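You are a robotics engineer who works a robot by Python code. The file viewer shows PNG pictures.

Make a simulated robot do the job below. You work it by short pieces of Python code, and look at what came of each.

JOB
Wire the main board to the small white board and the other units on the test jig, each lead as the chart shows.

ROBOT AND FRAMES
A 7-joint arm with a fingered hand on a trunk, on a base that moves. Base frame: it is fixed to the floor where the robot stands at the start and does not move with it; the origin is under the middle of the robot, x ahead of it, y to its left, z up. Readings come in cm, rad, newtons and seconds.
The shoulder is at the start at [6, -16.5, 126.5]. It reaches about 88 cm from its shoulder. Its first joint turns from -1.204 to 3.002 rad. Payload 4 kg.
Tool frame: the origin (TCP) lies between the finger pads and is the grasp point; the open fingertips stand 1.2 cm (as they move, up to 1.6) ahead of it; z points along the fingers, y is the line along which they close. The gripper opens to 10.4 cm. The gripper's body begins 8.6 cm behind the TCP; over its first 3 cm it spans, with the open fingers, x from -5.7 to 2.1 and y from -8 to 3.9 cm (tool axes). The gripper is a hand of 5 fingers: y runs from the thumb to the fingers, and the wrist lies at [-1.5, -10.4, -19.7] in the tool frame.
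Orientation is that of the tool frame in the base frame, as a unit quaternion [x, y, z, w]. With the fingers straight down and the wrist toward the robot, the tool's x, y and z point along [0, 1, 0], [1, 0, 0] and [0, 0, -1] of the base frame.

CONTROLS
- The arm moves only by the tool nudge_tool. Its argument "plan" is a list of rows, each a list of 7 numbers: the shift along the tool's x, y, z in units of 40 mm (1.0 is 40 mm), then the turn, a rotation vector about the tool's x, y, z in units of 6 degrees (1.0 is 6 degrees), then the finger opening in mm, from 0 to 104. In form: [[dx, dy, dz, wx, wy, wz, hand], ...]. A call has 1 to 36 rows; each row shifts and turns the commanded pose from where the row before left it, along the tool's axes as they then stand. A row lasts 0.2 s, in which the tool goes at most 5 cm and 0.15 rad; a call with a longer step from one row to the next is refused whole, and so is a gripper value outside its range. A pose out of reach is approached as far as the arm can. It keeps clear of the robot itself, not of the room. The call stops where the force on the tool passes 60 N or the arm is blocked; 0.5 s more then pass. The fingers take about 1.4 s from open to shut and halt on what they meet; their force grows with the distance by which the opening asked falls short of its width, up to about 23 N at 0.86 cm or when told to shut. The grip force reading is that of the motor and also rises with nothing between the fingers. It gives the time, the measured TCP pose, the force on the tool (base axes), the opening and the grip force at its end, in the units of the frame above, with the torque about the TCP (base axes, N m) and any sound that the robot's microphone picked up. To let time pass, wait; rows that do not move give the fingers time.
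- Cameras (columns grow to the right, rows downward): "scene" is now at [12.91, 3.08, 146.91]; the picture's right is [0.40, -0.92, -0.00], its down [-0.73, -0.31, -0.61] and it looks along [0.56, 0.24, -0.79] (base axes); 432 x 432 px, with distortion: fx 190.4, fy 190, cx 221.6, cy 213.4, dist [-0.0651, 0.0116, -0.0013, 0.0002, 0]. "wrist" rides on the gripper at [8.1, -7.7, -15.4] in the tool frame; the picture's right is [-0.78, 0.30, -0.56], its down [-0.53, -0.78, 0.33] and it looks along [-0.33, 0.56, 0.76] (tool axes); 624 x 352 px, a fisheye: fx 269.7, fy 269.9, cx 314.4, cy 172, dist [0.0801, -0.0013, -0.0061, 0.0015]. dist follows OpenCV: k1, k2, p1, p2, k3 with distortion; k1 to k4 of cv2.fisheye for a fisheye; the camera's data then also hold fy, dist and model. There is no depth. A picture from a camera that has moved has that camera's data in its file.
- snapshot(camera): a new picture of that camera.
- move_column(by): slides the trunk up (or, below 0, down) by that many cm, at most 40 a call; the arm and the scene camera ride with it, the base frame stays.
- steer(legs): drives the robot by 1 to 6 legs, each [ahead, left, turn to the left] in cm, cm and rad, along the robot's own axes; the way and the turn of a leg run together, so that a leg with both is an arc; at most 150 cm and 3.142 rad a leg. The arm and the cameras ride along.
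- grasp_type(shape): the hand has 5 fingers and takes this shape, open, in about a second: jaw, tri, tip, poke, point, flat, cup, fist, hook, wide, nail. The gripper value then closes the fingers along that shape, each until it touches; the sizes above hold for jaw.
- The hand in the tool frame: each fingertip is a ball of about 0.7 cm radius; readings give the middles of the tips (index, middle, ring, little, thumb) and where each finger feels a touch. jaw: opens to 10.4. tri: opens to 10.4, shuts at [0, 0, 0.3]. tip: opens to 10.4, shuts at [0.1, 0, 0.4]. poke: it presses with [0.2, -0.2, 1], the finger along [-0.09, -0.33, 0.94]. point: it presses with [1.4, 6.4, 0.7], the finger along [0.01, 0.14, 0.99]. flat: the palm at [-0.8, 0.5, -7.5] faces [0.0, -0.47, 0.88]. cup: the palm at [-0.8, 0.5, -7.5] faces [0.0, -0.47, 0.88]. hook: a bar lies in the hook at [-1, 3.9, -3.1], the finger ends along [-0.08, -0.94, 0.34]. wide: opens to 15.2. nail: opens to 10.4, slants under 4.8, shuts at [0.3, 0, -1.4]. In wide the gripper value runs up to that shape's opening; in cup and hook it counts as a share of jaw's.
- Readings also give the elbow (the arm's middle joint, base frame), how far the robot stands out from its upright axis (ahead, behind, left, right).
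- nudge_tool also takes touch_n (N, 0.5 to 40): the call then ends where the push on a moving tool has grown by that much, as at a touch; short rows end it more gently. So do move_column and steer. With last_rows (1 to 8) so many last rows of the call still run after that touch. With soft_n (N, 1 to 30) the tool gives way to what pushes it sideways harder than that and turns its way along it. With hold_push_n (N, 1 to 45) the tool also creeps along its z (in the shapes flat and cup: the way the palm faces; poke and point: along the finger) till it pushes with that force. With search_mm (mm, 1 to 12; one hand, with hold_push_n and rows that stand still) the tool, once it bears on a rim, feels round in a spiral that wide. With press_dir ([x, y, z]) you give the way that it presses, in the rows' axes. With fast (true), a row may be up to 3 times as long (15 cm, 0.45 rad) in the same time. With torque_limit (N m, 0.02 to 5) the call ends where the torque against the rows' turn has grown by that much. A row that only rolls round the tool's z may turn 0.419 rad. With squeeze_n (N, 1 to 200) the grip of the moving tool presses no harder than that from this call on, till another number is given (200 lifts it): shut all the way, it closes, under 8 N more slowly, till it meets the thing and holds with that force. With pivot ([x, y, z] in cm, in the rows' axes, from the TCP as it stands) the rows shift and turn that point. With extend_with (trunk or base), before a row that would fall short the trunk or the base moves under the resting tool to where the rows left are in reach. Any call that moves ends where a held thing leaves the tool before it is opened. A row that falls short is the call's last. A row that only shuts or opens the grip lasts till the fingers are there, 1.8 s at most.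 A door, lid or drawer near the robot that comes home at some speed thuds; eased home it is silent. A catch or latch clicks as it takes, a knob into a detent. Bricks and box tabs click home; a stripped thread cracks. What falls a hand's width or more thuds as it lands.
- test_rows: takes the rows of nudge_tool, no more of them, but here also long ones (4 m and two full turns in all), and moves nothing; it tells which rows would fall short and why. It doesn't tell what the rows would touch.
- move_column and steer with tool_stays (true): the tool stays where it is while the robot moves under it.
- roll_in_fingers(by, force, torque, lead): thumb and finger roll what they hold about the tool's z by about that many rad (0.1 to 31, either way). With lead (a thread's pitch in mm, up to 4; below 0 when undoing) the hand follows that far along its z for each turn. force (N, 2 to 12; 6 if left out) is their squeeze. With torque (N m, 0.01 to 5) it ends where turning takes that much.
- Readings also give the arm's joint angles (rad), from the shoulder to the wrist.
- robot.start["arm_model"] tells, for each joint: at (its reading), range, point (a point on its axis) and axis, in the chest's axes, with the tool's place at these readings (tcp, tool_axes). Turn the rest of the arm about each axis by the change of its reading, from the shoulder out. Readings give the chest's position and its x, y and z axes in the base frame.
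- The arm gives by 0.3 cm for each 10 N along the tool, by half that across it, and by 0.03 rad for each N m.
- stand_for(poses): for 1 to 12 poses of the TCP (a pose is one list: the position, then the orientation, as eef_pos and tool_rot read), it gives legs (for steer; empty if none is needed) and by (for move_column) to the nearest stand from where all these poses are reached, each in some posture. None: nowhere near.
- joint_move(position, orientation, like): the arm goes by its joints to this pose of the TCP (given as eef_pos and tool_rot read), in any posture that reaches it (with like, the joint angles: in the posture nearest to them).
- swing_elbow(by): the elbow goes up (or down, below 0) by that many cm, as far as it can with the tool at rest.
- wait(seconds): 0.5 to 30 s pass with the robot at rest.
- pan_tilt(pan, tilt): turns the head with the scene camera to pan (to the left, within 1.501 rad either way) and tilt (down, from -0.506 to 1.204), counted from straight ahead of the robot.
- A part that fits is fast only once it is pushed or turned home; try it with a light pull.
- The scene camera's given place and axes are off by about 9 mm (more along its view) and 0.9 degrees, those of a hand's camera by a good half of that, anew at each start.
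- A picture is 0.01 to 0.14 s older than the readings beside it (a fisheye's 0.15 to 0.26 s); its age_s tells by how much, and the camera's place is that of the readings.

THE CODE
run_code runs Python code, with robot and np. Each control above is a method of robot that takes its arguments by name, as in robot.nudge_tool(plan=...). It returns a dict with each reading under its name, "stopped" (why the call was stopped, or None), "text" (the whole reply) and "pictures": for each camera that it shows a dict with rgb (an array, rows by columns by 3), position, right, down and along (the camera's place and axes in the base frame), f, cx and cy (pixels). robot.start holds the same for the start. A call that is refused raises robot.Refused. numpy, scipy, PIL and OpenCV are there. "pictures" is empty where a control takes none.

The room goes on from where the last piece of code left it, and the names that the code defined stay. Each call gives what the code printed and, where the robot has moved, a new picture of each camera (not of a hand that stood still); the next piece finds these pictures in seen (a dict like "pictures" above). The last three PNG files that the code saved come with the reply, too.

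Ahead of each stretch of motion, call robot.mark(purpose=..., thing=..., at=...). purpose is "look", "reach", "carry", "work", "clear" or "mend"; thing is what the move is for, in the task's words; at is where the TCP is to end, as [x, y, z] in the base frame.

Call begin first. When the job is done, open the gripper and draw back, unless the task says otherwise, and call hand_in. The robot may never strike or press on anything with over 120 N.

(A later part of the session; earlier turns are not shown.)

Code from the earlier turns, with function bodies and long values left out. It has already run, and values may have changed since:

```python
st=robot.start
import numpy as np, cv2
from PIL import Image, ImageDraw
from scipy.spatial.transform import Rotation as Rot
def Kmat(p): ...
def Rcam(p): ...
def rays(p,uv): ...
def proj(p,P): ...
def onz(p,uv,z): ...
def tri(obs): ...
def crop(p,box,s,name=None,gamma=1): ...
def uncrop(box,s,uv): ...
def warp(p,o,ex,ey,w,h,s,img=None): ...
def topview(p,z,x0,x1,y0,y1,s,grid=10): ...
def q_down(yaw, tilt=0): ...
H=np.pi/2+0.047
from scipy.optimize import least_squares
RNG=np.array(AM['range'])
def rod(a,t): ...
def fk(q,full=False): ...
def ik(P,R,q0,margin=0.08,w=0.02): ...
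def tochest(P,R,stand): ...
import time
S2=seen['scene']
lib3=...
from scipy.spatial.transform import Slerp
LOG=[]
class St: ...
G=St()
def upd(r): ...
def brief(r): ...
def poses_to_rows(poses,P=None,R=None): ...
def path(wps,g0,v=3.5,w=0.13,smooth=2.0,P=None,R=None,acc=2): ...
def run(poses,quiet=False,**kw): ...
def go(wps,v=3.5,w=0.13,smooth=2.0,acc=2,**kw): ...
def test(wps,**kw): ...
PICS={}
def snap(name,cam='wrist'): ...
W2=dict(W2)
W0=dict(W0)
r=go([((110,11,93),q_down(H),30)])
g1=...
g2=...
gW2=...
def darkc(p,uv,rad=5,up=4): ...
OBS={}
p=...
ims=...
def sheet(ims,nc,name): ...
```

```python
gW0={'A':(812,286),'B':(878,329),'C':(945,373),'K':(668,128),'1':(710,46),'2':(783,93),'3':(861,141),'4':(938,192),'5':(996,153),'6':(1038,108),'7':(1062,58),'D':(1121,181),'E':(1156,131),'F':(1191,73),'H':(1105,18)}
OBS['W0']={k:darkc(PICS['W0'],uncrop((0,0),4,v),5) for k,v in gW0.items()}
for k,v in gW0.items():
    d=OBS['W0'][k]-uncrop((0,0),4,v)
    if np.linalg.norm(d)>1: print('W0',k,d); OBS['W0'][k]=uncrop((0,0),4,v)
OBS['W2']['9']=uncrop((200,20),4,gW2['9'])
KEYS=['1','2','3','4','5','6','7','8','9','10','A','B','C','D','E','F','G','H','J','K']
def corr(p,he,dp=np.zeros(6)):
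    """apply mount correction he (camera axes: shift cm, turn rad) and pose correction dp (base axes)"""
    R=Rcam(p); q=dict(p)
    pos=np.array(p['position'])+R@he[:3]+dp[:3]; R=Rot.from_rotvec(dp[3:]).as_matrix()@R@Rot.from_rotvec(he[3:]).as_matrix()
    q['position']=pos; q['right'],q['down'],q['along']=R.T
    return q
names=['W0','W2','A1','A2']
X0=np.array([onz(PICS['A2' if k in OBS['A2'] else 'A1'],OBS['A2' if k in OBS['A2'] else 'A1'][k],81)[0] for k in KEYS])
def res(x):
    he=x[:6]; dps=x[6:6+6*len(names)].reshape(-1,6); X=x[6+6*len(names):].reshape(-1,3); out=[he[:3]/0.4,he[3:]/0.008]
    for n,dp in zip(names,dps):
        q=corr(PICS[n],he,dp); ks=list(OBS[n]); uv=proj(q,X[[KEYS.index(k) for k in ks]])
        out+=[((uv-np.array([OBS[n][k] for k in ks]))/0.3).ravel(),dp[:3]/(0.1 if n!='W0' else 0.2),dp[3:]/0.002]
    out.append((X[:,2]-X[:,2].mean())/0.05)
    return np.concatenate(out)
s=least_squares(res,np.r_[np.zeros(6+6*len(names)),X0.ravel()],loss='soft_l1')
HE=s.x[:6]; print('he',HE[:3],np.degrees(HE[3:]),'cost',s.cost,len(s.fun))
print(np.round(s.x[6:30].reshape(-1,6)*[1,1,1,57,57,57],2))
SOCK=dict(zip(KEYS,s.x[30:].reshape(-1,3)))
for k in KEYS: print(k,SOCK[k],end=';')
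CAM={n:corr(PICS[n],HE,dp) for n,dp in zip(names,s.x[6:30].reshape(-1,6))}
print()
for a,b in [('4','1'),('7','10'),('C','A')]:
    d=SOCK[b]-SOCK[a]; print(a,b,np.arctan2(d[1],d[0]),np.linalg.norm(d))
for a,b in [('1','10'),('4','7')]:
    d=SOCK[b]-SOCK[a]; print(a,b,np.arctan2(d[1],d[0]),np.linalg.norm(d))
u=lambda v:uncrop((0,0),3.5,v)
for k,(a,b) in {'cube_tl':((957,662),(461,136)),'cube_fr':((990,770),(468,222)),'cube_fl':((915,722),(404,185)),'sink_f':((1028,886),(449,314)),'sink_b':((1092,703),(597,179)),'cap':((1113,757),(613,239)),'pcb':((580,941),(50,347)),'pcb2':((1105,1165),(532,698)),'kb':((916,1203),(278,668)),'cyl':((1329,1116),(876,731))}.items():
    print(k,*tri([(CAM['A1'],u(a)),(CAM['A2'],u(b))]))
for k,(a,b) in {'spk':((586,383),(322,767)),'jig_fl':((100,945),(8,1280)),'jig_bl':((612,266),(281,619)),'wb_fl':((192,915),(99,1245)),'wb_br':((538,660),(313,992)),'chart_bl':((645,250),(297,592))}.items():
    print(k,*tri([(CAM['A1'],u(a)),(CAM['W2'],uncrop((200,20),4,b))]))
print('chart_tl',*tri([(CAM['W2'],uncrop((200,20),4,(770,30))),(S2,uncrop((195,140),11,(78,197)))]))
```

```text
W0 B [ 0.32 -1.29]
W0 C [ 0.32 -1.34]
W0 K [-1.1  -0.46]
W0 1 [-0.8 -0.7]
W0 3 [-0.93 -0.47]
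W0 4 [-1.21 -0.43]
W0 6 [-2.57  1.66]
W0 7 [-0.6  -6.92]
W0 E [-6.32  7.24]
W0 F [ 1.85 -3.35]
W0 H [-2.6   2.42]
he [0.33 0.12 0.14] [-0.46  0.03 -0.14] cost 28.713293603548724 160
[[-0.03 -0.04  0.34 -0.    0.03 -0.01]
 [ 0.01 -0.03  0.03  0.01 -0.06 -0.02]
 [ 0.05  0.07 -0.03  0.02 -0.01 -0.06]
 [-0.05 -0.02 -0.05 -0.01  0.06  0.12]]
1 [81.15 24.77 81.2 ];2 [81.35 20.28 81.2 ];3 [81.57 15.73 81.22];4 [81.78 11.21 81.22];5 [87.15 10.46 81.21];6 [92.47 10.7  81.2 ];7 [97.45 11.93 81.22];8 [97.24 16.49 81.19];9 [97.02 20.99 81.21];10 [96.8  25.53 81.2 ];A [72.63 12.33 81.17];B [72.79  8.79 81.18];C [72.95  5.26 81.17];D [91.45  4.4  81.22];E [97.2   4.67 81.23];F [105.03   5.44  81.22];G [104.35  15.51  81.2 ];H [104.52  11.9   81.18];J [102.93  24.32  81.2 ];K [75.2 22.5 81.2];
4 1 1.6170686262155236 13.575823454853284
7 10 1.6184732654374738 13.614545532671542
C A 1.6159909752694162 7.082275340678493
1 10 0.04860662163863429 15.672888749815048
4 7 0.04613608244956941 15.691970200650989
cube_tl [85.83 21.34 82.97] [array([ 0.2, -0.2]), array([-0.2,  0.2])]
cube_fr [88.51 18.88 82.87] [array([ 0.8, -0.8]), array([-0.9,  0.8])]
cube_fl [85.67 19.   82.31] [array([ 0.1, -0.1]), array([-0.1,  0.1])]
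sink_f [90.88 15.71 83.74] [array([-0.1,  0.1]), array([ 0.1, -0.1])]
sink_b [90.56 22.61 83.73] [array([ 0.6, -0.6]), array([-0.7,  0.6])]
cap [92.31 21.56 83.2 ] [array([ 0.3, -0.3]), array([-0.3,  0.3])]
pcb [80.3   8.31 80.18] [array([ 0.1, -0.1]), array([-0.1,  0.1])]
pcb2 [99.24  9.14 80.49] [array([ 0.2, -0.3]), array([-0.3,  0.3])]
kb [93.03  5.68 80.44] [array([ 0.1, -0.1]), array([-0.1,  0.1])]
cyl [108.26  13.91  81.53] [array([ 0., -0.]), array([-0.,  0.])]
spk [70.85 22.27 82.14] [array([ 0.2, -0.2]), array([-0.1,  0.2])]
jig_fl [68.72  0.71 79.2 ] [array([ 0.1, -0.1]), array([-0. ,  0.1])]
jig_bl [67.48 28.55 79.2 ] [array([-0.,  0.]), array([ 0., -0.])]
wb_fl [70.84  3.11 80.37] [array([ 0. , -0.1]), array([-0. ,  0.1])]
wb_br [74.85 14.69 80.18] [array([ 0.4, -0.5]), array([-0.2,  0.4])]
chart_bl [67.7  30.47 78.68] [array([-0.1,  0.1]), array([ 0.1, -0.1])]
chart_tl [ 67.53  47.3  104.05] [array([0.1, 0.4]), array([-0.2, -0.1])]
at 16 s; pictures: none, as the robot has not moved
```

```python
lib4=r'''
DIM=dict(Lb=1.6,Wb=1.7,Tb=1.0,Ln=0.7,Wn=1.45,Tn=0.65,Lr=0.5,Rr=0.22)
def boxfaces(l0,l1,w,t):
    V=np.array([[l,a*w/2,b*t/2] for l in (l0,l1) for a in (-1,1) for b in (-1,1)])
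    F=[([0,1,3,2],(-1,0,0)),([4,5,7,6],(1,0,0)),([0,1,5,4],(0,-1,0)),([2,3,7,6],(0,1,0)),([0,2,6,4],(0,0,-1)),([1,3,7,5],(0,0,1))]
    return V,F
def plugparts(D):
    return [boxfaces(-D['Lb']/2-D['Lr'],-D['Lb']/2,2*D['Rr'],2*D['Rr']),boxfaces(-D['Lb']/2,D['Lb']/2,D['Wb'],D['Tb']),boxfaces(D['Lb']/2,D['Lb']/2+D['Ln'],D['Wn'],D['Tn'])]
def plug_polys(cam,c,Rm,D=None):
    """Rm columns: l (to nose), w, t.  returns list of (label, uv polygon) back to front"""
    D=D or DIM; cl=Rm.T@(np.array(cam['position'])-c); parts=plugparts(D)
    order=[0,1,2] if cl[0]>D['Lb']/2 else ([2,1,0] if cl[0]<-D['Lb']/2 else [0,2,1])
    out=[]
    for i in order:
        V,F=parts[i]; uv=proj(cam,c+V@Rm.T)
        for j,(idx,n) in enumerate(F):
            if np.dot(n,cl-V[idx[0]])>0: out.append((1 if i==0 else 2+j,uv[idx]))
    return out
def softpoly(uv,X,Y,e=0.25):
    a=np.sum(uv[:,0]*np.roll(uv[:,1],-1)-np.roll(uv[:,0],-1)*uv[:,1]); sg=1 if a>0 else -1
    m=np.ones(X.shape,np.float32)
    for k in range(len(uv)):
        p=uv[k]; d=uv[(k+1)%len(uv)]-p; d=d/max(np.hypot(*d),1e-6)
        m*=np.clip(sg*(d[0]*(Y-p[1])-d[1]*(X-p[0]))/(2*e)+.5,0,1)
    return m
def layers(polys,box,sig=1.1,up=2):
    x0,y0,x1,y1=box
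    X,Y=np.meshgrid(x0+(np.arange((x1-x0)*up)+.5)/up-.5,y0+(np.arange((y1-y0)*up)+.5)/up-.5)
    X=X.astype(np.float32);Y=Y.astype(np.float32)
    L={}; rem=np.ones(X.shape,np.float32)
    for lab,uv in polys[::-1]:
        m=np.minimum(softpoly(uv,X,Y,0.5/up),rem); rem=rem-m; L[lab]=L.get(lab,0)+m
    L[0]=rem
    return {k:cv2.resize(cv2.GaussianBlur(v.astype(np.float32),(0,0),sig*up),(x1-x0,y1-y0),interpolation=cv2.INTER_AREA) for k,v in L.items()}
def photo_res(cam,c,Rm,box,wt,D=None,sig=1.1,ret=False):
    L=layers(plug_polys(cam,c,Rm,D),box,sig); x0,y0,x1,y1=box
    I=cam['rgb'][y0:y1,x0:x1].astype(float); h,w=I.shape[:2]
    xx,yy=np.meshgrid(np.linspace(-1,1,w),np.linspace(-1,1,h))
    allp=sum(v for k,v in L.items() if k>=2)
    cols=[L[0],L[0]*xx,L[0]*yy,L[0]*cv2.GaussianBlur(allp,(0,0),4),L.get(1,0*xx),allp]+[L.get(k,0*xx) for k in range(2,8)]
    A=np.stack([a.ravel() for a in cols],1)*wt.ravel()[:,None]; b=I.reshape(-1,3)*wt.ravel()[:,None]
    lam=np.diag([0,0,0,1e-3,1e-2,0]+[0.3]*6)+1e-6*np.eye(12)
    co=np.linalg.solve(A.T@A+lam,A.T@b)
    if ret: return (np.stack([a.ravel() for a in cols],1)@co).reshape(h,w,3)
    return (A@co-b).ravel()
def roi(cam,c,Rm,m=4,D=None):
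    P=plug_polys(cam,c,Rm,D); uv=np.vstack([p for l,p in P])
    box=(max(int(uv[:,0].min())-m-2,0),max(int(uv[:,1].min())-m-2,0),min(int(uv[:,0].max())+m+4,624),min(int(uv[:,1].max())+m+4,352))
    L=layers(P,box,0.3); a=((1-L[0])>0.3).astype(np.uint8)
    wt=cv2.dilate(a,cv2.getStructuringElement(cv2.MORPH_ELLIPSE,(2*m+1,2*m+1))).astype(float)
    # leave out the lead
    q=proj(cam,[c-Rm[:,0]*1.25,c-Rm[:,0]*3])-np.array(box[:2]); wt=cv2.line(wt,tuple(int(round(v)) for v in q[0]),tuple(int(round(v)) for v in q[1]),0,7)
    return box,wt
def flatR(a): return np.array([[np.cos(a),-np.sin(a),0],[np.sin(a),np.cos(a),0],[0,0,1.]])
def overlay(cam,items,box,s,gamma=1,base=None):
    im=crop(cam if base is None else base,box,s,gamma=gamma); d=ImageDraw.Draw(im)
    for col,uv in items:
        q=[tuple((np.array(p)-np.array(box[:2])+.5)*s) for p in uv]
        if len(q)==1: x,y=q[0]; d.line([(x-5,y),(x+5,y)],fill=col); d.line([(x,y-5),(x,y+5)],fill=col)
        else: d.line(q+[q[0]],fill=col)
    return im
def plug_items(cam,c,Rm,col=(255,0,255)): return [(col,uv) for l,uv in plug_polys(cam,c,Rm) if l!=1]
def around(cam,P,h):
    u=np.round(proj(cam,P)[0]).astype(int); return (u[0]-h,u[1]-h,u[0]+h,u[1]+h)
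def sheet(ims,nc,name):
    w=max(i.width for i in ims); h=max(i.height for i in ims); nr=(len(ims)+nc-1)//nc
    S=Image.new('RGB',(w*nc,h*nr))
    for i,m in enumerate(ims): S.paste(m,((i%nc)*w,(i//nc)*h))
    S.save(name)
'''
open('lib4.py','w').write(lib4); exec(lib4)
near0={'orange':(208,732),'grey':(186,912),'purple':(270,936),'white':(447,752),'black':(412,976),'brown':(564,880),'red':(579,1040),'yellow':(692,968),'green':(697,1186),'blue':(771,1218)}
far0={'orange':(737,154),'grey':(697,234),'purple':(758,259),'white':(900,195),'black':(855,300),'brown':(969,273),'red':(960,350),'yellow':(1046,334),'green':(1047,464),'blue':(1094,495)}
NEAR={k:onz(CAM['W2'],uncrop((0,10),4,v),78.9)[0] for k,v in near0.items()}
FAR={k:onz(CAM['W2'],uncrop((0,10),4,v),78.9)[0] for k,v in far0.items()}
views=[('yellow','A1'),('yellow','W2'),('blue','A1'),('blue','W2'),('red','W2'),('white','W2'),('orange','W2'),('yellow','W0'),('white','W0'),('red','W0')]
pl=['yellow','blue','red','white','orange']
dk=['Lb','Wb','Tb','Ln','Wn','Tn']
x=np.r_[[DIM[k] for k in dk],78.8,1.1,np.array([[NEAR[k][0],NEAR[k][1]+0.3,-np.pi/2+0.047] for k in pl]).ravel(),np.zeros(2*len(views))]
def unpack(x,i):
    k,n=views[i]; D=dict(DIM); D.update(zip(dk,x[:6])); j=8+3*pl.index(k); o=x[8+3*len(pl)+2*i:][:2]
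    return CAM[n],np.array([x[j]+o[0],x[j+1]+o[1],x[6]]),flatR(x[j+2]),D
t0=time.time()
for it in range(2):
    rs=[roi(*unpack(x,i)[:3],D=unpack(x,i)[3]) for i in range(len(views))]
    def f(x):
        out=[photo_res(*unpack(x,i)[:3],*rs[i],D=unpack(x,i)[3],sig=x[7]) for i in range(len(views))]
        return np.concatenate(out+[x[8+3*len(pl):]*300])
    s=least_squares(lambda d:f(x+d-1),np.ones(len(x)),diff_step=0.004,max_nfev=8); x=x+s.x-1
    print(time.time()-t0,np.round(x[:8],3),np.sqrt(2*s.cost/len(s.fun)))
print(x[8:23].reshape(-1,3),x[23:].reshape(-1,2).T)
DIM.update(zip(dk,x[:6]))
ims=[]
for i in [0,2,1,5]:
    cam,c,Rm,D=unpack(x,i); ims.append(overlay(cam,plug_items(cam,c,Rm),around(cam,c,20),8))
sheet(ims,4,'a.png')
```

```text
26.144822597503662 [ 1.4   1.73  0.91  0.78  1.54  0.61 78.73  1.17] 3.3774164468044954
52.10766935348511 [ 1.47  1.72  0.91  0.72  1.53  0.56 78.72  1.16] 3.274953884933206
[[59.98 10.01 -1.53]
 [66.14  3.62 -1.54]
 [57.76  6.08 -1.51]
 [48.9  11.93 -1.55]
 [41.55  7.9  -1.58]] [[ 0.02 -0.05  0.03 -0.03 -0.02 -0.01  0.    0.02  0.01  0.02]
 [-0.03 -0.01 -0.    0.   -0.02 -0.03 -0.    0.04  0.02  0.01]]
at 16 s; pictures: a.png
```

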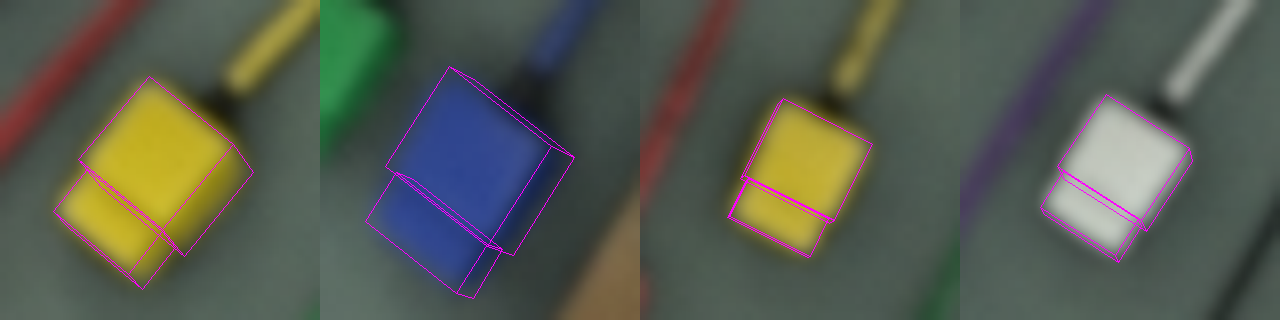

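```python
lib5=r'''
A0=0.047; U=np.array([np.cos(A0),np.sin(A0),0]); V=np.array([-np.sin(A0),np.cos(A0),0]); Z=np.array([0,0,1.])
def ori(nang,a):
    """nang: heading of the plug's nose (rad); a: lean in degrees (+ = over the lead)"""
    n=np.array([np.cos(nang),np.sin(nang),0]); a=np.radians(a)
    z=np.sin(a)*n-np.cos(a)*Z; x=np.cos(a)*n+np.sin(a)*Z
    return Rot.from_matrix(np.array([x,np.cross(z,x),z]).T)
NV=A0-np.pi/2
def lsq(f,x,step,n=12):
    x=np.array(x,float); step=np.array(step,float)
    s=least_squares(lambda d:f(x+(d-1)*step*100),np.ones(len(x)),diff_step=0.01,max_nfev=n,x_scale=0.1)
    return x+(s.x-1)*step*100,np.sqrt(2*s.cost/len(s.fun))
def fit_flat(cams,c,a,z=None,its=2,sig=1.16):
    """plug lying flat; z fixed unless None"""
    x=np.r_[c[0],c[1],a,c[2]]; free=z is None
    if not free: x[3]=z
    for it in range(its):
        rs=[roi(cam,np.array([x[0],x[1],x[3]]),flatR(x[2])) for cam in cams]
        def f(y):
            zz=y[3] if free else z
            return np.concatenate([photo_res(cam,np.array([y[0],y[1],zz]),flatR(y[2]),*r,sig=sig) for cam,r in zip(cams,rs)])
        if free: x,e=lsq(f,x,[.01,.01,.01,.01])
        else: y,e=lsq(f,x[:3],[.01,.01,.01]); x[:3]=y
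    return np.array([x[0],x[1],x[3]]),x[2],e
'''
open('lib5.py','w').write(lib5); exec(lib5)
ZP=78.72
PL={}
for k in NEAR:
    c,a,e=fit_flat([CAM['W2']],NEAR[k]+[0,0.3,0],NV,ZP); PL[k]=(c,a); print(k,c,round(np.degrees(a),1),round(e,1),'far',FAR[k])
c,a=PL['white']
O3=ori(a,40); O1=ori(NV,-50)
print(test([((85,12,96),Slerp([0,1],Rot.concatenate([G.R,O3]))(0.4),30),(c+[0,4,8],O3,26),(c,O3,26),(c+[0,-12,12],O3,26),(SOCK['K']+[0,-3,6],O1,0),(SOCK['K']+[0,0,1],O1,0)]))
for k in ['J','F','C','10']:
    print(k,test([(SOCK[k]+[0,0,1],O1,0)])[:60])
```

```text
orange [41.56  7.9  78.72] -90.7 3.3 far [41.38 40.64 78.9 ]
grey [44.48  2.64 78.72] -86.1 2.3 far [43.   35.51 78.9 ]
purple [47.24  3.6  78.72] -87.8 2.8 far [45.82 36.32 78.9 ]
white [48.89 11.9  78.72] -88.7 2.5 far [48.47 44.6  78.9 ]
black [51.98  5.11 78.72] -85.4 1.8 far [50.38 37.6  78.9 ]
brown [54.69 10.39 78.72] -85.9 1.8 far [53.61 43.07 78.9 ]
red [57.74  6.06 78.72] -86.8 2.6 far [55.58 38.79 78.9 ]
yellow [59.93 10.   78.72] -87.9 2.8 far [58.42 42.81 78.9 ]
green [63.4   3.5  78.72] -85.9 3.1 far [61.9 36.3 78.9]
blue [66.1   3.63 78.72] -87.8 3.8 far [64.52 36.42 78.9 ]
would fall short: row 2, 3 (row 2: the arm is stretched; short by 0.6 cm and 0.017 rad; another posture of the arm reaches the last pose; with extend_with the robot looks for a place from which the rows are in reach)
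fingertips at the last pose, as now bent (base frame): [[73.2, 21.0, 83.0], [75.9, 19.3, 85.9], [76.1, 19.8, 87.7], [76.2, 19.9, 89.0], [77.7, 21.1, 83.0]]
J every row is in reach
fingertips at the last pose, as now be
F every row is in reach
fingertips at the last pose, as now be
C every row is in reach
fingertips at the last pose, as now be
10 every row is in reach
fingertips at the last pose, as now be
at 16 s; pictures: scene, wrist
```

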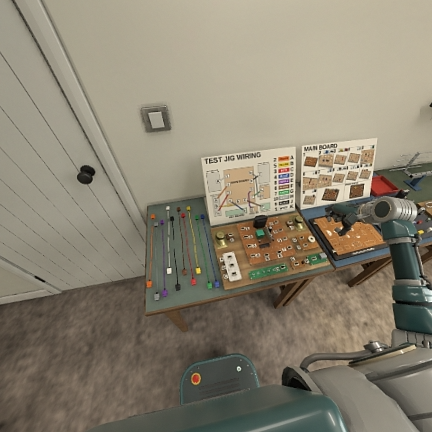

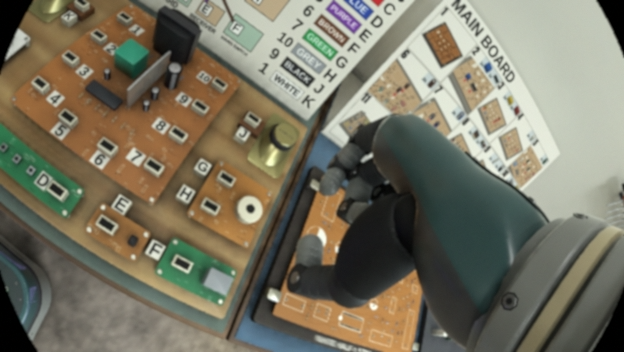

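```python
def stand(): 
    c=G.r['chest position']; ax=G.r['chest axes'][0]; return (c[0],c[1],np.arctan2(ax[1],ax[0]),c[2])
def best(P,R,sd,seeds=None):
    p,r=tochest(P,R.as_matrix(),sd); out=[]
    for q0 in seeds or [G.q,np.array([0.5,1.0,-0.8,1.5,0,-1,0.]),np.array([0.5,0.8,-0.8,1.5,1,-1,1.5])]:
        q,e=ik(p,r,q0); out.append((e>0.1,-np.min(np.minimum(q-RNG[:,0],RNG[:,1]-q)),e,q))
    out.sort(key=lambda t:t[:2]); _,m,e,q=out[0]
    pts=fk(q,True)[2]; el=rod(Z,sd[2])@pts[3]+np.array([sd[0],sd[1],sd[3]])
    return e,q,el
sd0=stand()
for dz in [0,-10,-16]:
    sd=sd0[:3]+(sd0[3]+dz,); print('dz',dz)
    for nm,P,R in [('white',PL['white'][0]+[0,3,6],O3),('orange',PL['orange'][0]+[0,3,6],O3),('blue',PL['blue'][0],O3),('C',SOCK['C']+Z,O1),('1',SOCK['1']+Z,O1),('F',SOCK['F']+Z,O1),('J',SOCK['J']+Z,O1),('wfree',(49,23,79),ori(np.pi,40)),('hang',(92,-2,68),O1),('high',(52,12,112),ori(NV,10))]:
        e,q,el=best(P,R,sd); print('  ',nm,round(e,2),q,el.round())
```

```text
dz 0
   white 0.78 [ 1.09 -0.23 -0.99  0.12  1.67 -1.59 -1.15] [ 68.   0. 113.]
   orange 0.08 [ 1.08 -0.32 -1.38  0.16  2.05 -1.47 -1.06] [ 65.  -1. 112.]
   blue 0.0 [ 0.75  0.5  -1.18  1.14  1.86 -1.45 -0.95] [ 92.  -8. 105.]
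   C 0.0 [-0.2   0.92 -0.57  2.06  0.79 -0.3  -1.31] [104. -31. 105.]
   1 0.0 [ 0.88  0.97 -1.51  1.43 -0.34  0.23  0.33] [105. -13. 113.]
   F 0.0 [ 0.08  1.46 -1.    1.39  0.17  0.79 -0.32] [111. -27. 121.]
   J 0.0 [ 0.78  1.03 -1.32  0.84 -0.26  0.88  0.13] [106. -15. 113.]
   wfree 0.0 [ 0.6   0.27 -1.06  1.27  0.46 -0.51  1.2 ] [ 85.  -9. 100.]
   hang 0.0 [-0.22  1.08 -0.81  1.4   0.14  0.57 -0.64] [107. -31. 109.]
   high 0.0 [ 1.2   0.3  -0.9   1.58  1.62 -1.58 -0.37] [ 86.   2. 116.]
dz -10
   white 0.0 [ 1.12 -0.   -1.09  0.67  1.83 -1.62 -0.76] [ 76.   2. 103.]
   orange 0.0 [ 1.14 -0.07 -1.27  0.77  1.96 -1.45 -0.65] [ 73.   2. 103.]
   blue 0.0 [ 0.87  0.63 -1.2   1.43  1.96 -1.47 -0.74] [96. -7. 99.]
   C 0.0 [-0.31  0.87 -0.23  2.33  0.88 -0.64 -1.32] [104. -34.  95.]
   1 0.0 [ 0.45  0.95 -0.65  1.66  1.59 -0.61 -1.79] [105. -18.  98.]
   F 0.0 [ 0.39  1.72 -1.24  1.63  0.2   0.76 -0.22] [112. -29. 120.]
   J 0.0 [ 0.93  1.24 -1.34  1.15 -0.39  0.82  0.37] [109. -18. 109.]
   wfree 0.0 [ 0.75  0.38 -1.12  1.54  0.5  -0.73  1.37] [89. -6. 94.]
   hang 0.0 [-0.34  1.4  -0.78  1.77  0.53  0.48 -0.86] [111. -30. 109.]
   high 0.0 [ 1.38  0.23 -0.81  1.49  1.71 -1.71 -0.28] [ 84.   4. 112.]
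dz -16
   white 0.0 [ 1.23  0.07 -1.22  0.81  2.02 -1.6  -0.65] [ 78.   3. 100.]
   orange 0.0 [ 1.16 -0.04 -1.12  0.89  1.87 -1.53 -0.5 ] [74.  2. 98.]
   blue 0.0 [ 0.95  0.68 -1.19  1.54  2.02 -1.49 -0.62] [98. -6. 95.]
   C 0.52 [-0.27  0.71 -0.02  2.43  0.99 -0.95 -1.38] [100. -34.  85.]
   1 0.0 [ 0.56  1.03 -0.68  1.76  1.58 -0.65 -1.64] [106. -18.  96.]
   F 0.0 [ 0.51  1.84 -1.25  1.73  0.11  0.77 -0.06] [111. -32. 117.]
   J 0.0 [ 0.91  1.31 -1.16  1.26 -0.57  0.85  0.58] [110. -20. 105.]
   wfree 0.0 [ 0.81  0.4  -1.08  1.65  0.56 -0.87  1.37] [89. -5. 89.]
   hang 0.0 [ 0.17  1.61 -1.31  1.94  0.76  0.5  -0.99] [112. -28. 110.]
   high 0.0 [ 1.53  0.21 -0.83  1.39  1.8  -1.74 -0.26] [ 83.   4. 111.]
at 16 s; pictures: none, as the robot has not moved
```

```python
c,a=PL['white']; hov=c+[0,2.5,6]
wps=[((88,10,97),Slerp([0,1],Rot.concatenate([G.R,O3]))(0.35),60),(hov+[0,0,10],O3,24)]
print(test(wps)[:150])
robot.mark(purpose="reach",thing="white lead, near plug",at=hov.tolist())
r=upd(robot.grasp_type(shape='tip')); G.g=104; print(r['fingertips'])
r=go(wps)
r=upd(robot.move_column(by=-10)); brief(r); print(r['fingertips'],r['chest position'])
p=snap('B1'); cam=corr(p,HE)
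tips=G.P+G.R.apply(np.array(r['fingertips']))
overlay(cam,plug_items(cam,c,flatR(a))+[((255,255,0),proj(cam,t)) for t in tips],(180,90,440,330),4,0.7).save('a.png')
```

```text
every row is in reach
fingertips at the last pose, as now bent (base frame): [[46.8, 14.8, 95.9], [49.3, 17.9, 97.7], [49.6, 19.6, 97.3], [49.6, 20.9,
[[0.01, 5.79, 0.23], [-0.89, -0.46, -4.65], [-2.41, -0.72, -5.48], [-3.6, -0.84, -6.19], [0.14, -5.97, 0.17]]
t 21.9 | eef_pos [49.13, 14.15, 94.82] | tool_rot [0.674, -0.654, 0.247, 0.239] | wrist_force [0.1, 0.0, 0.2] | wrist_torque [0.03, -0.01, 0.01] | finger_gap 2.18 | grip_force 0.1 | joint angles [1.011, -0.007, -0.836, 0.798, 1.588, -1.719, -0.688] | elbow [75.51, 0.26, 109.61]
   >> None ["joints allow a turn about the tool's z of: [2.618, -0.349]"]
   err [ 0.24 -0.25  0.1 ] [-0.2  -0.06  0.44]
t 23.6 | eef_pos [49.08, 14.01, 84.98] | tool_rot [0.674, -0.655, 0.245, 0.24] | wrist_force [-0.1, 0.3, -0.4] | wrist_torque [0.01, 0.02, 0.01] | finger_gap 2.18 | grip_force 0.1 | joint angles [1.019, 0.003, -0.864, 0.808, 1.618, -1.707, -0.681] | elbow [75.84, 0.6, 99.57]
[[0.06, 1.93, 0.45], [-0.89, -0.46, -4.65], [-2.41, -0.72, -5.48], [-3.67, -0.78, -6.18], [0.01, -2.07, 0.32]] [61.21, -34.9, 116.3]
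at 24 s; pictures: scene, wrist, a.png
```

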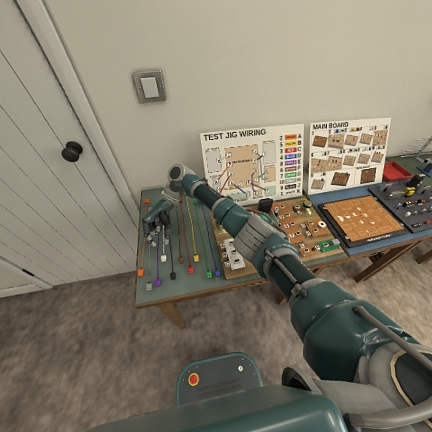

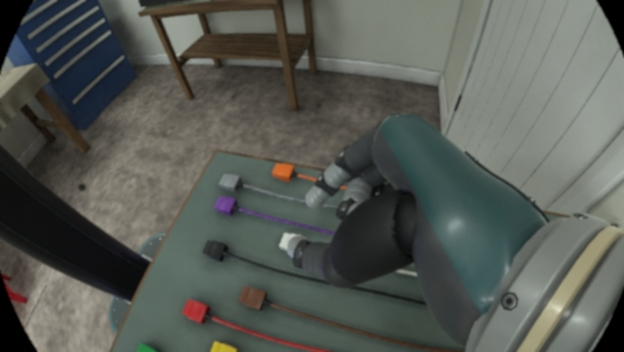

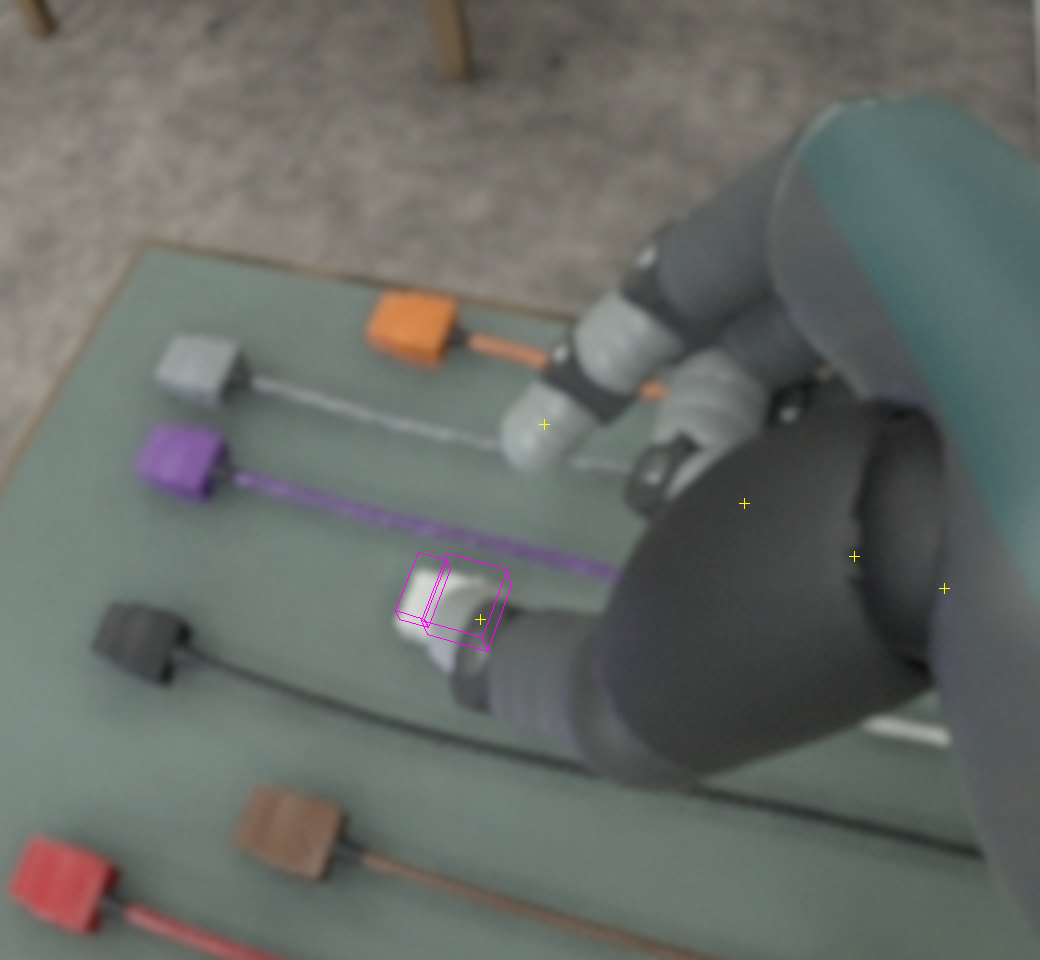

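```python
def plug_obs(cam,k,off=(0,0,0)):
    c,a=PL[k]; c2,a2,e=fit_flat([cam],c+np.array(off),a,ZP,its=3); return proj(cam,c2)[0],c2-c,e
OBS['B1']={}
camB=corr(PICS['B1'],HE)
for k in ['orange','grey','purple','black','brown','red']:
    uv,d,e=plug_obs(camB,k,(0.35,0,0)); OBS['B1'][k]=uv; print(k,d,round(e,1),end='; ')
print()
for k in PL:
    OBS['W2'][k]=proj(CAM['W2'],PL[k][0])[0]
    uv,d,e=plug_obs(CAM['W0'],k); OBS['W0'][k]=uv; print(k,d,round(e,1),end='; ')
for k in ['yellow','blue']:
    uv,d,e=plug_obs(CAM['A1'],k); OBS['A1'][k]=uv; print(k,d,round(e,1),end='; ')
TIPOBS=[('B1',0,uncrop((180,90),4,(537,433)))]
def BA(names,verbose=True):
    global HE,MAP,CAM,SOCK
    ks=KEYS+[k for k in PL if any(k in OBS[n] for n in names)]
    X0=np.array([SOCK[k] if k in SOCK else PL[k][0] for k in ks]); N=len(names)
    def res(x):
        he=x[:6]; dps=x[6:6+6*N].reshape(-1,6); X=x[6+6*N:].reshape(-1,3); out=[he[:3]/0.4,he[3:]/0.008]
        for n,dp in zip(names,dps):
            q=corr(PICS[n],he,dp); kk=list(OBS[n]); uv=proj(q,X[[ks.index(k) for k in kk]])
            out+=[((uv-np.array([OBS[n][k] for k in kk]))/0.3).ravel(),dp[:3]/(0.1 if n!='W0' else 0.2),dp[3:]/0.002]
        out.append((X[:20,2]-X[:20,2].mean())/0.05); out.append((X[20:,2]-X[20:,2].mean())/0.05)
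        tc=corr(TOOLCAM,he)
        for n,i,uv in TIPOBS: out.append((proj(tc,PICS[n]['tips'][i])[0]-uv)/1.0)
        return np.concatenate(out)
    s=least_squares(res,np.r_[HE,np.zeros(6*N),X0.ravel()],loss='soft_l1')
    HE=s.x[:6]; dps=s.x[6:6+6*N].reshape(-1,6); MAP=dict(zip(ks,s.x[6+6*N:].reshape(-1,3)))
    CAM={n:corr(PICS[n],HE,dp) for n,dp in zip(names,dps)}; SOCK={k:MAP[k] for k in KEYS}
    cov=np.linalg.inv(s.jac.T@s.jac)
    print('he',HE[:3],np.degrees(HE[3:]),'sd',np.sqrt(np.diag(cov))[:6]*[1,1,1,57,57,57],'cost',round(s.cost,1),len(s.fun))
    if verbose: print(np.round(dps*[1,1,1,57,57,57],2))
    return s
# nominal camera in the tool frame
Ms=[PICS[n]['R'].inv().as_matrix()@Rcam(PICS[n]) for n in PICS if PICS[n]['model']=='fisheye']
Mc=Rot.from_matrix(np.array(Ms)).mean().as_matrix()
for n in PICS:
    p=PICS[n]
    if p['model']=='fisheye': print(n,p['R'].inv().apply(p['position']-p['P']))
TOOLCAM=dict(PICS['A1']); TOOLCAM.update(position=np.array([8.08,-7.7,-15.42]),right=Mc[:,0],down=Mc[:,1],along=Mc[:,2])
s=BA(['W0','W2','A1','A2','B1'])
print({k:MAP[k].round(2).tolist() for k in ['K','1','white','black']}, s.fun[-2:])
```

```text
orange [0.42 0.07 0.  ] 4.6; grey [0.48 0.09 0.  ] 2.6; purple [0.45 0.08 0.  ] 3.4; black [0.42 0.03 0.  ] 3.7; brown [0.43 0.14 0.  ] 3.0; red [0.44 0.13 0.  ] 3.7; 
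orange [-0.04  0.    0.  ] 3.6; grey [0.01 0.   0.  ] 3.2; purple [-0.01  0.01  0.  ] 3.2; white [0.03 0.05 0.  ] 3.1; black [-0.11 -0.01  0.  ] 3.1; brown [0.05 0.04 0.  ] 2.5; red [0.05 0.04 0.  ] 3.2; yellow [0.07 0.05 0.  ] 2.9; green [ 0.11 -0.01  0.  ] 5.7; blue [0.05 0.04 0.  ] 5.2; yellow [ 0.07 -0.02  0.  ] 3.6; blue [ 0.07 -0.    0.  ] 3.8; W2 [  8.08  -7.64 -15.49]
W0 [  7.94  -7.36 -15.43]
A1 [  8.06  -7.8  -15.52]
A2 [  8.04  -7.81 -15.5 ]
B1 [  8.21  -7.79 -15.43]
he [0.34 0.11 0.42] [-0.28 -0.04 -0.23] sd [0.08 0.09 0.18 0.15 0.14 0.17] cost 36.1 234
[[-0.06  0.01  0.23  0.02  0.02  0.01]
 [ 0.08 -0.12  0.03 -0.05 -0.09 -0.01]
 [ 0.07  0.04 -0.01 -0.   -0.02 -0.08]
 [-0.07  0.02 -0.07 -0.    0.05  0.12]
 [-0.05  0.03 -0.    0.02  0.02 -0.08]]
{'K': [75.23, 22.62, 81.07], '1': [81.16, 24.91, 81.08], 'white': [49.04, 11.96, 78.58], 'black': [52.1, 5.14, 78.58]} [-0.49 -0.23]
at 24 s; pictures: none, as the robot has not moved
```

```python
for k in PL: PL[k]=(MAP[k],PL[k][1])
ZP=np.mean([MAP[k][2] for k in PL]); ZT=ZP-0.455; print(ZP,ZT)
def tool_from_cam(cam):
    tc=corr(TOOLCAM,HE); R=Rcam(cam)@Rcam(tc).T
    return cam['position']-R@tc['position'],Rot.from_matrix(R)
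def cam_from_tool(P,R,p=None):
    tc=corr(TOOLCAM,HE); q=dict(p or tc); M=R.as_matrix()@Rcam(tc)
    q['position']=P+R.apply(tc['position']); q['right'],q['down'],q['along']=M.T; return q
print(onz(CAM['B1'],uncrop((180,90),4,[(420,527),(510,551),(400,724),(480,745)]),ZT+0.2))
Pv,Rv=tool_from_cam(CAM['B1']); print(Pv,G.P,np.degrees((Rv*G.R.inv()).as_rotvec()))
G.P,G.R=Pv,Rv
c,a=PL['white']; PIN=np.array([0.03,-0.07,0.39])
tgt=c-0.12*flatR(a)[:,0]; tgt[2]=ZT+0.7
robot.mark(purpose="reach",thing="white lead, near plug",at=(tgt-O3.apply(PIN)).tolist())
r=go([(tgt+[0,0,1.3]-O3.apply(PIN),O3,19)],v=2)
print(r['fingertips'])
p=snap('B2'); cam=corr(p,HE)
tips=G.P+G.R.apply(np.array(r['fingertips']))
overlay(cam,plug_items(cam,c,flatR(a))+[((255,255,0),proj(cam,t)) for t in tips],(260,170,360,270),7,0.7).save('a.png')
```

```text
78.57772344897562 78.12272344897562
[[47.06  9.99 78.32]
 [47.   12.3  78.32]
 [51.74 11.41 78.32]
 [51.61 13.27 78.32]]
[49.16 13.93 85.05] [49.08 14.01 84.98] [-0.06 -0.13 -0.02]
t 25.1 | eef_pos [49.05, 12.54, 80.19] | tool_rot [0.672, -0.658, 0.243, 0.239] | wrist_force [-0.7, -0.1, -0.1] | wrist_torque [-0.01, 0.01, -0.01] | finger_gap 1.85 | grip_force 0.1 | joint angles [0.941, 0.007, -0.88, 0.808, 1.578, -1.648, -0.733] | elbow [75.9, -1.14, 97.33]
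   >> None ["joints allow a turn about the tool's z of: [2.618, -0.349]"]
   err [ 0.09  0.19 -0.21] [ 0.16  0.09 -0.13]
[[-0.07, 1.68, 0.4], [-0.89, -0.46, -4.65], [-2.41, -0.72, -5.48], [-3.67, -0.78, -6.18], [-0.05, -1.83, 0.41]]
at 25 s; pictures: scene, wrist, a.png
```

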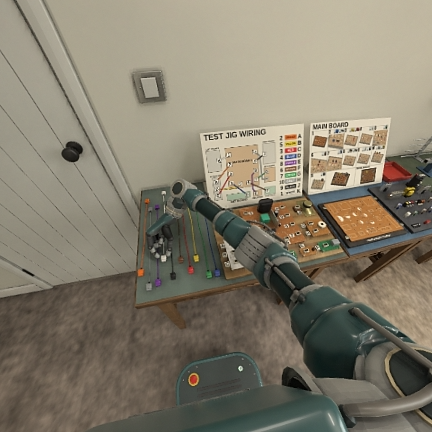

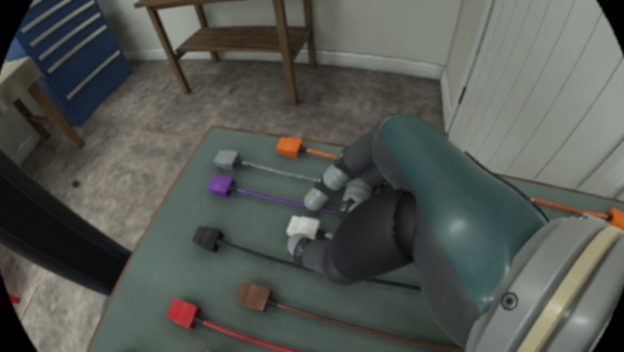

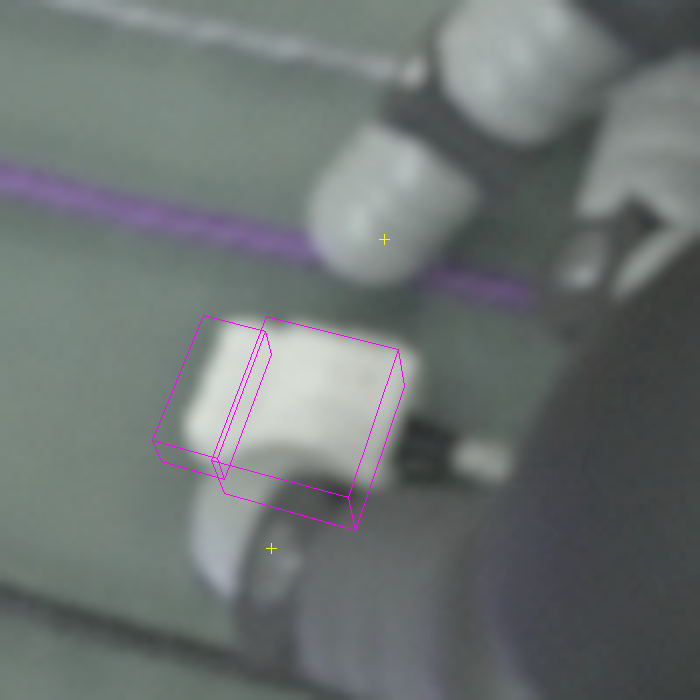

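```python
def loc(p,X,uv,sp=0.15,sr=0.002,su=0.3,quiet=False):
    X=np.array(X); uv=np.array(uv)
    s=least_squares(lambda d:np.r_[((proj(corr(p,HE,d),X)-uv)/su).ravel(),d[:3]/sp,d[3:]/sr],np.zeros(6),loss='soft_l1')
    if not quiet: print('loc n',len(X),'d',s.x[:3],np.degrees(s.x[3:]),'rms px',round(su*np.sqrt(np.mean(s.fun[:-6]**2)),2))
    return corr(p,HE,s.x)
def loc_plugs(p,ks,off=(0,0,0)):
    cam=corr(p,HE); ob={k:plug_obs(cam,k,off) for k in ks}
    return loc(p,[PL[k][0] for k in ks],[ob[k][0] for k in ks]),{k:ob[k][0] for k in ks}
cam,OBS['B2']=loc_plugs(PICS['B2'],['orange','grey','purple','black','brown','red'],(0,0.2,0))
Pv,Rv=tool_from_cam(cam); print(Pv,G.P,Pv+Rv.apply(PIN),tgt)
G.P,G.R=Pv,Rv
PIN=np.array([-0.05,-0.07,0.4])
t2=tgt+[0.06,0,0]
poses=[(t2+[0,0,1.2]-O3.apply(PIN),O3,21)]*2+[(t2+[0,0,h]-O3.apply(PIN),O3,21) for h in np.arange(1.0,-0.5,-0.15)]
r=run(poses,touch_n=2)
print(r['fingertips'], G.P+G.R.apply(PIN))
p=snap('B3'); cam,OBS['B3']=loc_plugs(p,['orange','grey','black','brown','red'])
Pv,Rv=tool_from_cam(cam); print(Pv+Rv.apply(PIN))
tips=Pv+Rv.apply(np.array(r['fingertips']))
overlay(cam,plug_items(cam,c,flatR(a))+[((255,255,0),proj(cam,t)) for t in tips],(260,170,360,270),7,0.7).save('a.png')
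```

```text
loc n 6 d [ 0.11 -0.17  0.13] [-0.04 -0.01  0.01] rms px 0.18
[48.95 12.26 80.3 ] [49.05 12.54 80.19] [49.03 11.99 80.02] [49.04 12.08 78.82]
t 27.7 | eef_pos [49.05, 12.4, 79.24] | tool_rot [0.674, -0.655, 0.246, 0.238] | wrist_force [-0.2, 0.2, 0.9] | wrist_torque [-0.02, 0.0, 0.01] | finger_gap 1.9 | grip_force 0.1 | joint angles [0.939, -0.005, -0.883, 0.773, 1.571, -1.648, -0.766] | elbow [75.61, -0.67, 97.37]
   >> stopped in row 11: the force on the tool changed by as much as was asked; the commanded pose now lies on the row's line, as far along as the tool got ["joints allow a turn about the tool's z of: [2.618, -0.175]", "stopped in row 11: the force on the tool changed by as much as was asked; the commanded pose now lies on the row's line, as far along as the tool got"]
   err [0.03 0.11 0.43] [-0.02 -0.08  0.36]
[[-0.01, 1.79, 0.38], [-0.89, -0.46, -4.65], [-2.41, -0.72, -5.48], [-3.67, -0.78, -6.18], [-0.05, -1.83, 0.41]] [49.13 12.18 78.9 ]
loc n 5 d [ 0.   -0.11  0.04] [-0.03 -0.    0.02] rms px 0.24
[49.18 12.05 78.97]
at 28 s; pictures: scene, wrist, a.png
```

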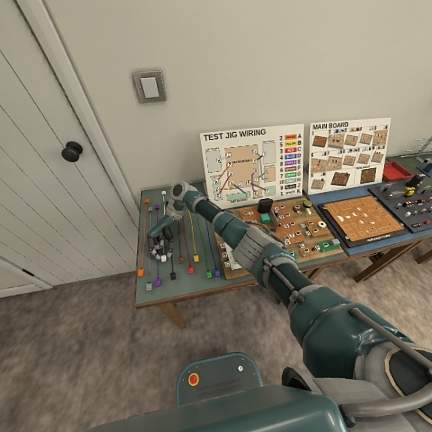

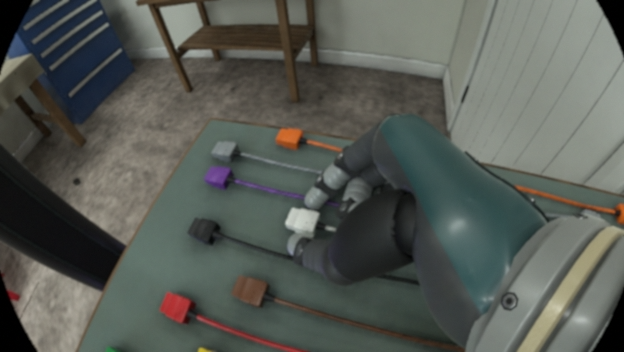

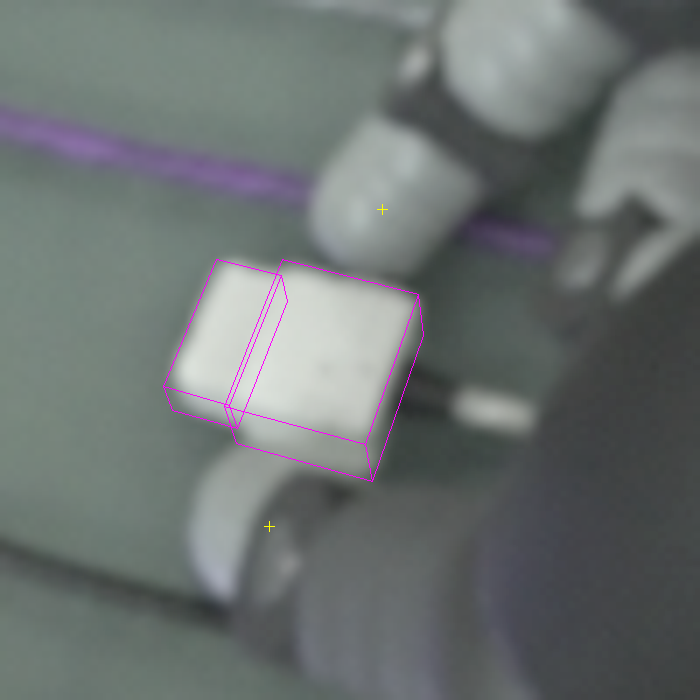

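```python
G.P,G.R=Pv,Rv
dn=G.R.inv().apply([0,0,-1.]).tolist()
robot.mark(purpose="reach",thing="white lead, near plug",at=G.P.tolist())
r=upd(robot.nudge_tool(plan=[[0,0,0,0,0,0,21]]*3+[[0,0,0,0,0,0,0]]*3,hold_push_n=3,press_dir=dn,squeeze_n=12)); G.g=0
brief(r); print(r['fingertips'])
p=snap('B4'); cam,OBS['B4']=loc_plugs(p,['orange','grey','black','brown','red'])
Pv,Rv=tool_from_cam(cam); print(Pv+Rv.apply(PIN))
tips=Pv+Rv.apply(np.array(r['fingertips']))
overlay(cam,plug_items(cam,c,flatR(a))+[((255,255,0),proj(cam,t)) for t in tips],(260,170,360,270),7,0.7).save('a.png')
```

```text
t 29.4 | eef_pos [49.09, 12.56, 79.23] | tool_rot [0.674, -0.655, 0.246, 0.238] | wrist_force [1.8, 0.0, 1.5] | wrist_torque [0.01, -0.01, 0.0] | finger_gap 0.93 | grip_force 10.6 | joint angles [0.941, -0.009, -0.883, 0.759, 1.569, -1.648, -0.773] | elbow [75.26, -0.59, 97.24]
   >> None ['mean force: [0.86, 0.29, 2.41]', 'touch: [[0.11, 0.69, 0.4], -, -, -, [0.14, -0.99, 0.49]]', "joints allow a turn about the tool's z of: [2.618, -0.175]"]
[[0.17, 1.07, 0.37], [-0.84, -0.4, -5.04], [-2.48, -0.71, -5.95], [-3.59, -0.83, -6.41], [0.13, -1.51, 0.23]]
loc n 5 d [-0.   -0.12  0.08] [-0.03  0.   -0.01] rms px 0.25
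[49.2  12.14 78.87]
at 29 s; pictures: scene, wrist, a.png
```

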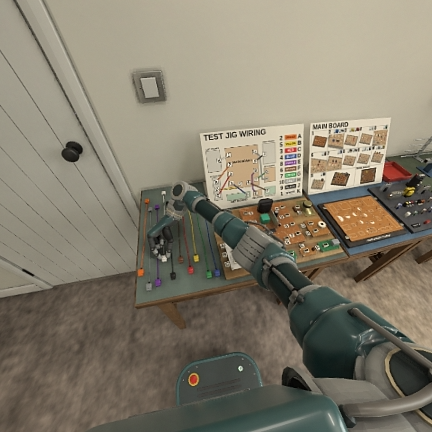

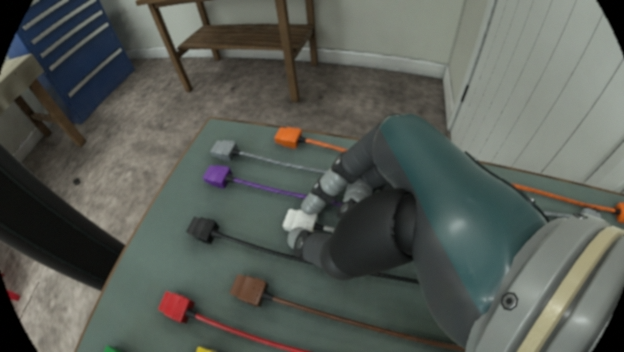

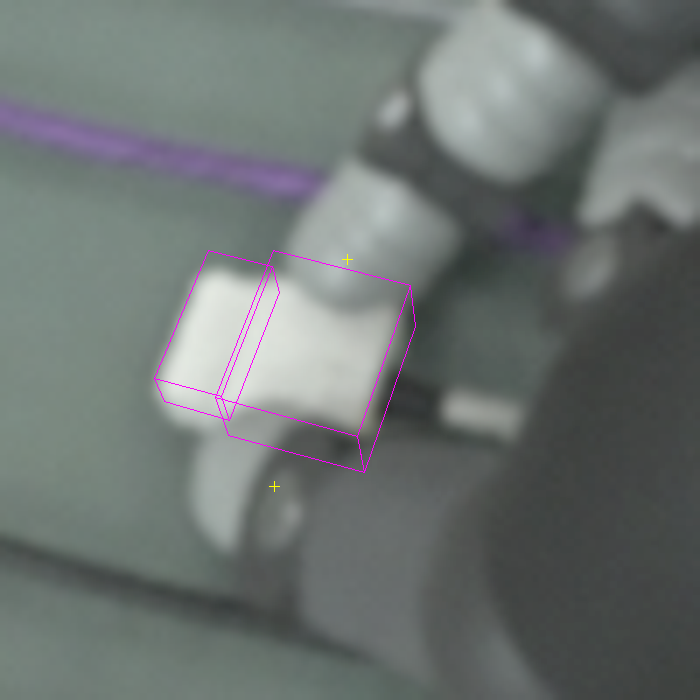

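```python
G.P,G.R=Pv,Rv
robot.mark(purpose="carry",thing="white lead, near plug to socket K",at=(G.P+[0,-1.5,3]).tolist())
r=go([(G.P+[0,0,0.8],O3,0),(G.P+[0,-1.5,3],O3,0)],v=0.8,smooth=1)
print(r['fingertips'])
p=snap('B5')
tc=cam_from_tool(np.zeros(3),Rot.identity(),p)
# plug pose in the tool frame as it lay
Rp0=Rv.inv().as_matrix()@flatR(a); cp0=Rv.inv().apply(c-Pv); print(cp0,Rp0[:,0])
overlay(tc,plug_items(tc,cp0,Rp0)+[((255,255,0),proj(tc,t)) for t in r['fingertips']],(260,170,360,270),7,0.7).save('a.png')
```

```text
t 31.3 | eef_pos [49.12, 11.1, 82.15] | tool_rot [0.671, -0.657, 0.245, 0.239] | wrist_force [-0.5, -0.2, 0.6] | wrist_torque [-0.03, -0.01, 0.01] | finger_gap 1.0 | grip_force 5.4 | joint angles [0.904, 0.054, -0.862, 0.972, 1.581, -1.663, -0.627] | elbow [77.49, -1.52, 96.19]
   >> None ['touch: [[-0.02, 0.71, 0.31], -, -, -, [0.09, -0.89, 0.37]]', "joints allow a turn about the tool's z of: [2.793, -0.524]"]
   err [-0.01  0.24 -0.06] [-0.05 -0.07 -0.07]
[[0.11, 1.21, 0.39], [-0.87, -0.29, -5.74], [-2.46, -0.64, -6.42], [-3.72, -0.66, -6.96], [-0.05, -1.41, 0.31]]
[-0.1   0.1   0.74] [0.77 0.01 0.64]
at 31 s; pictures: scene, wrist, a.png
```

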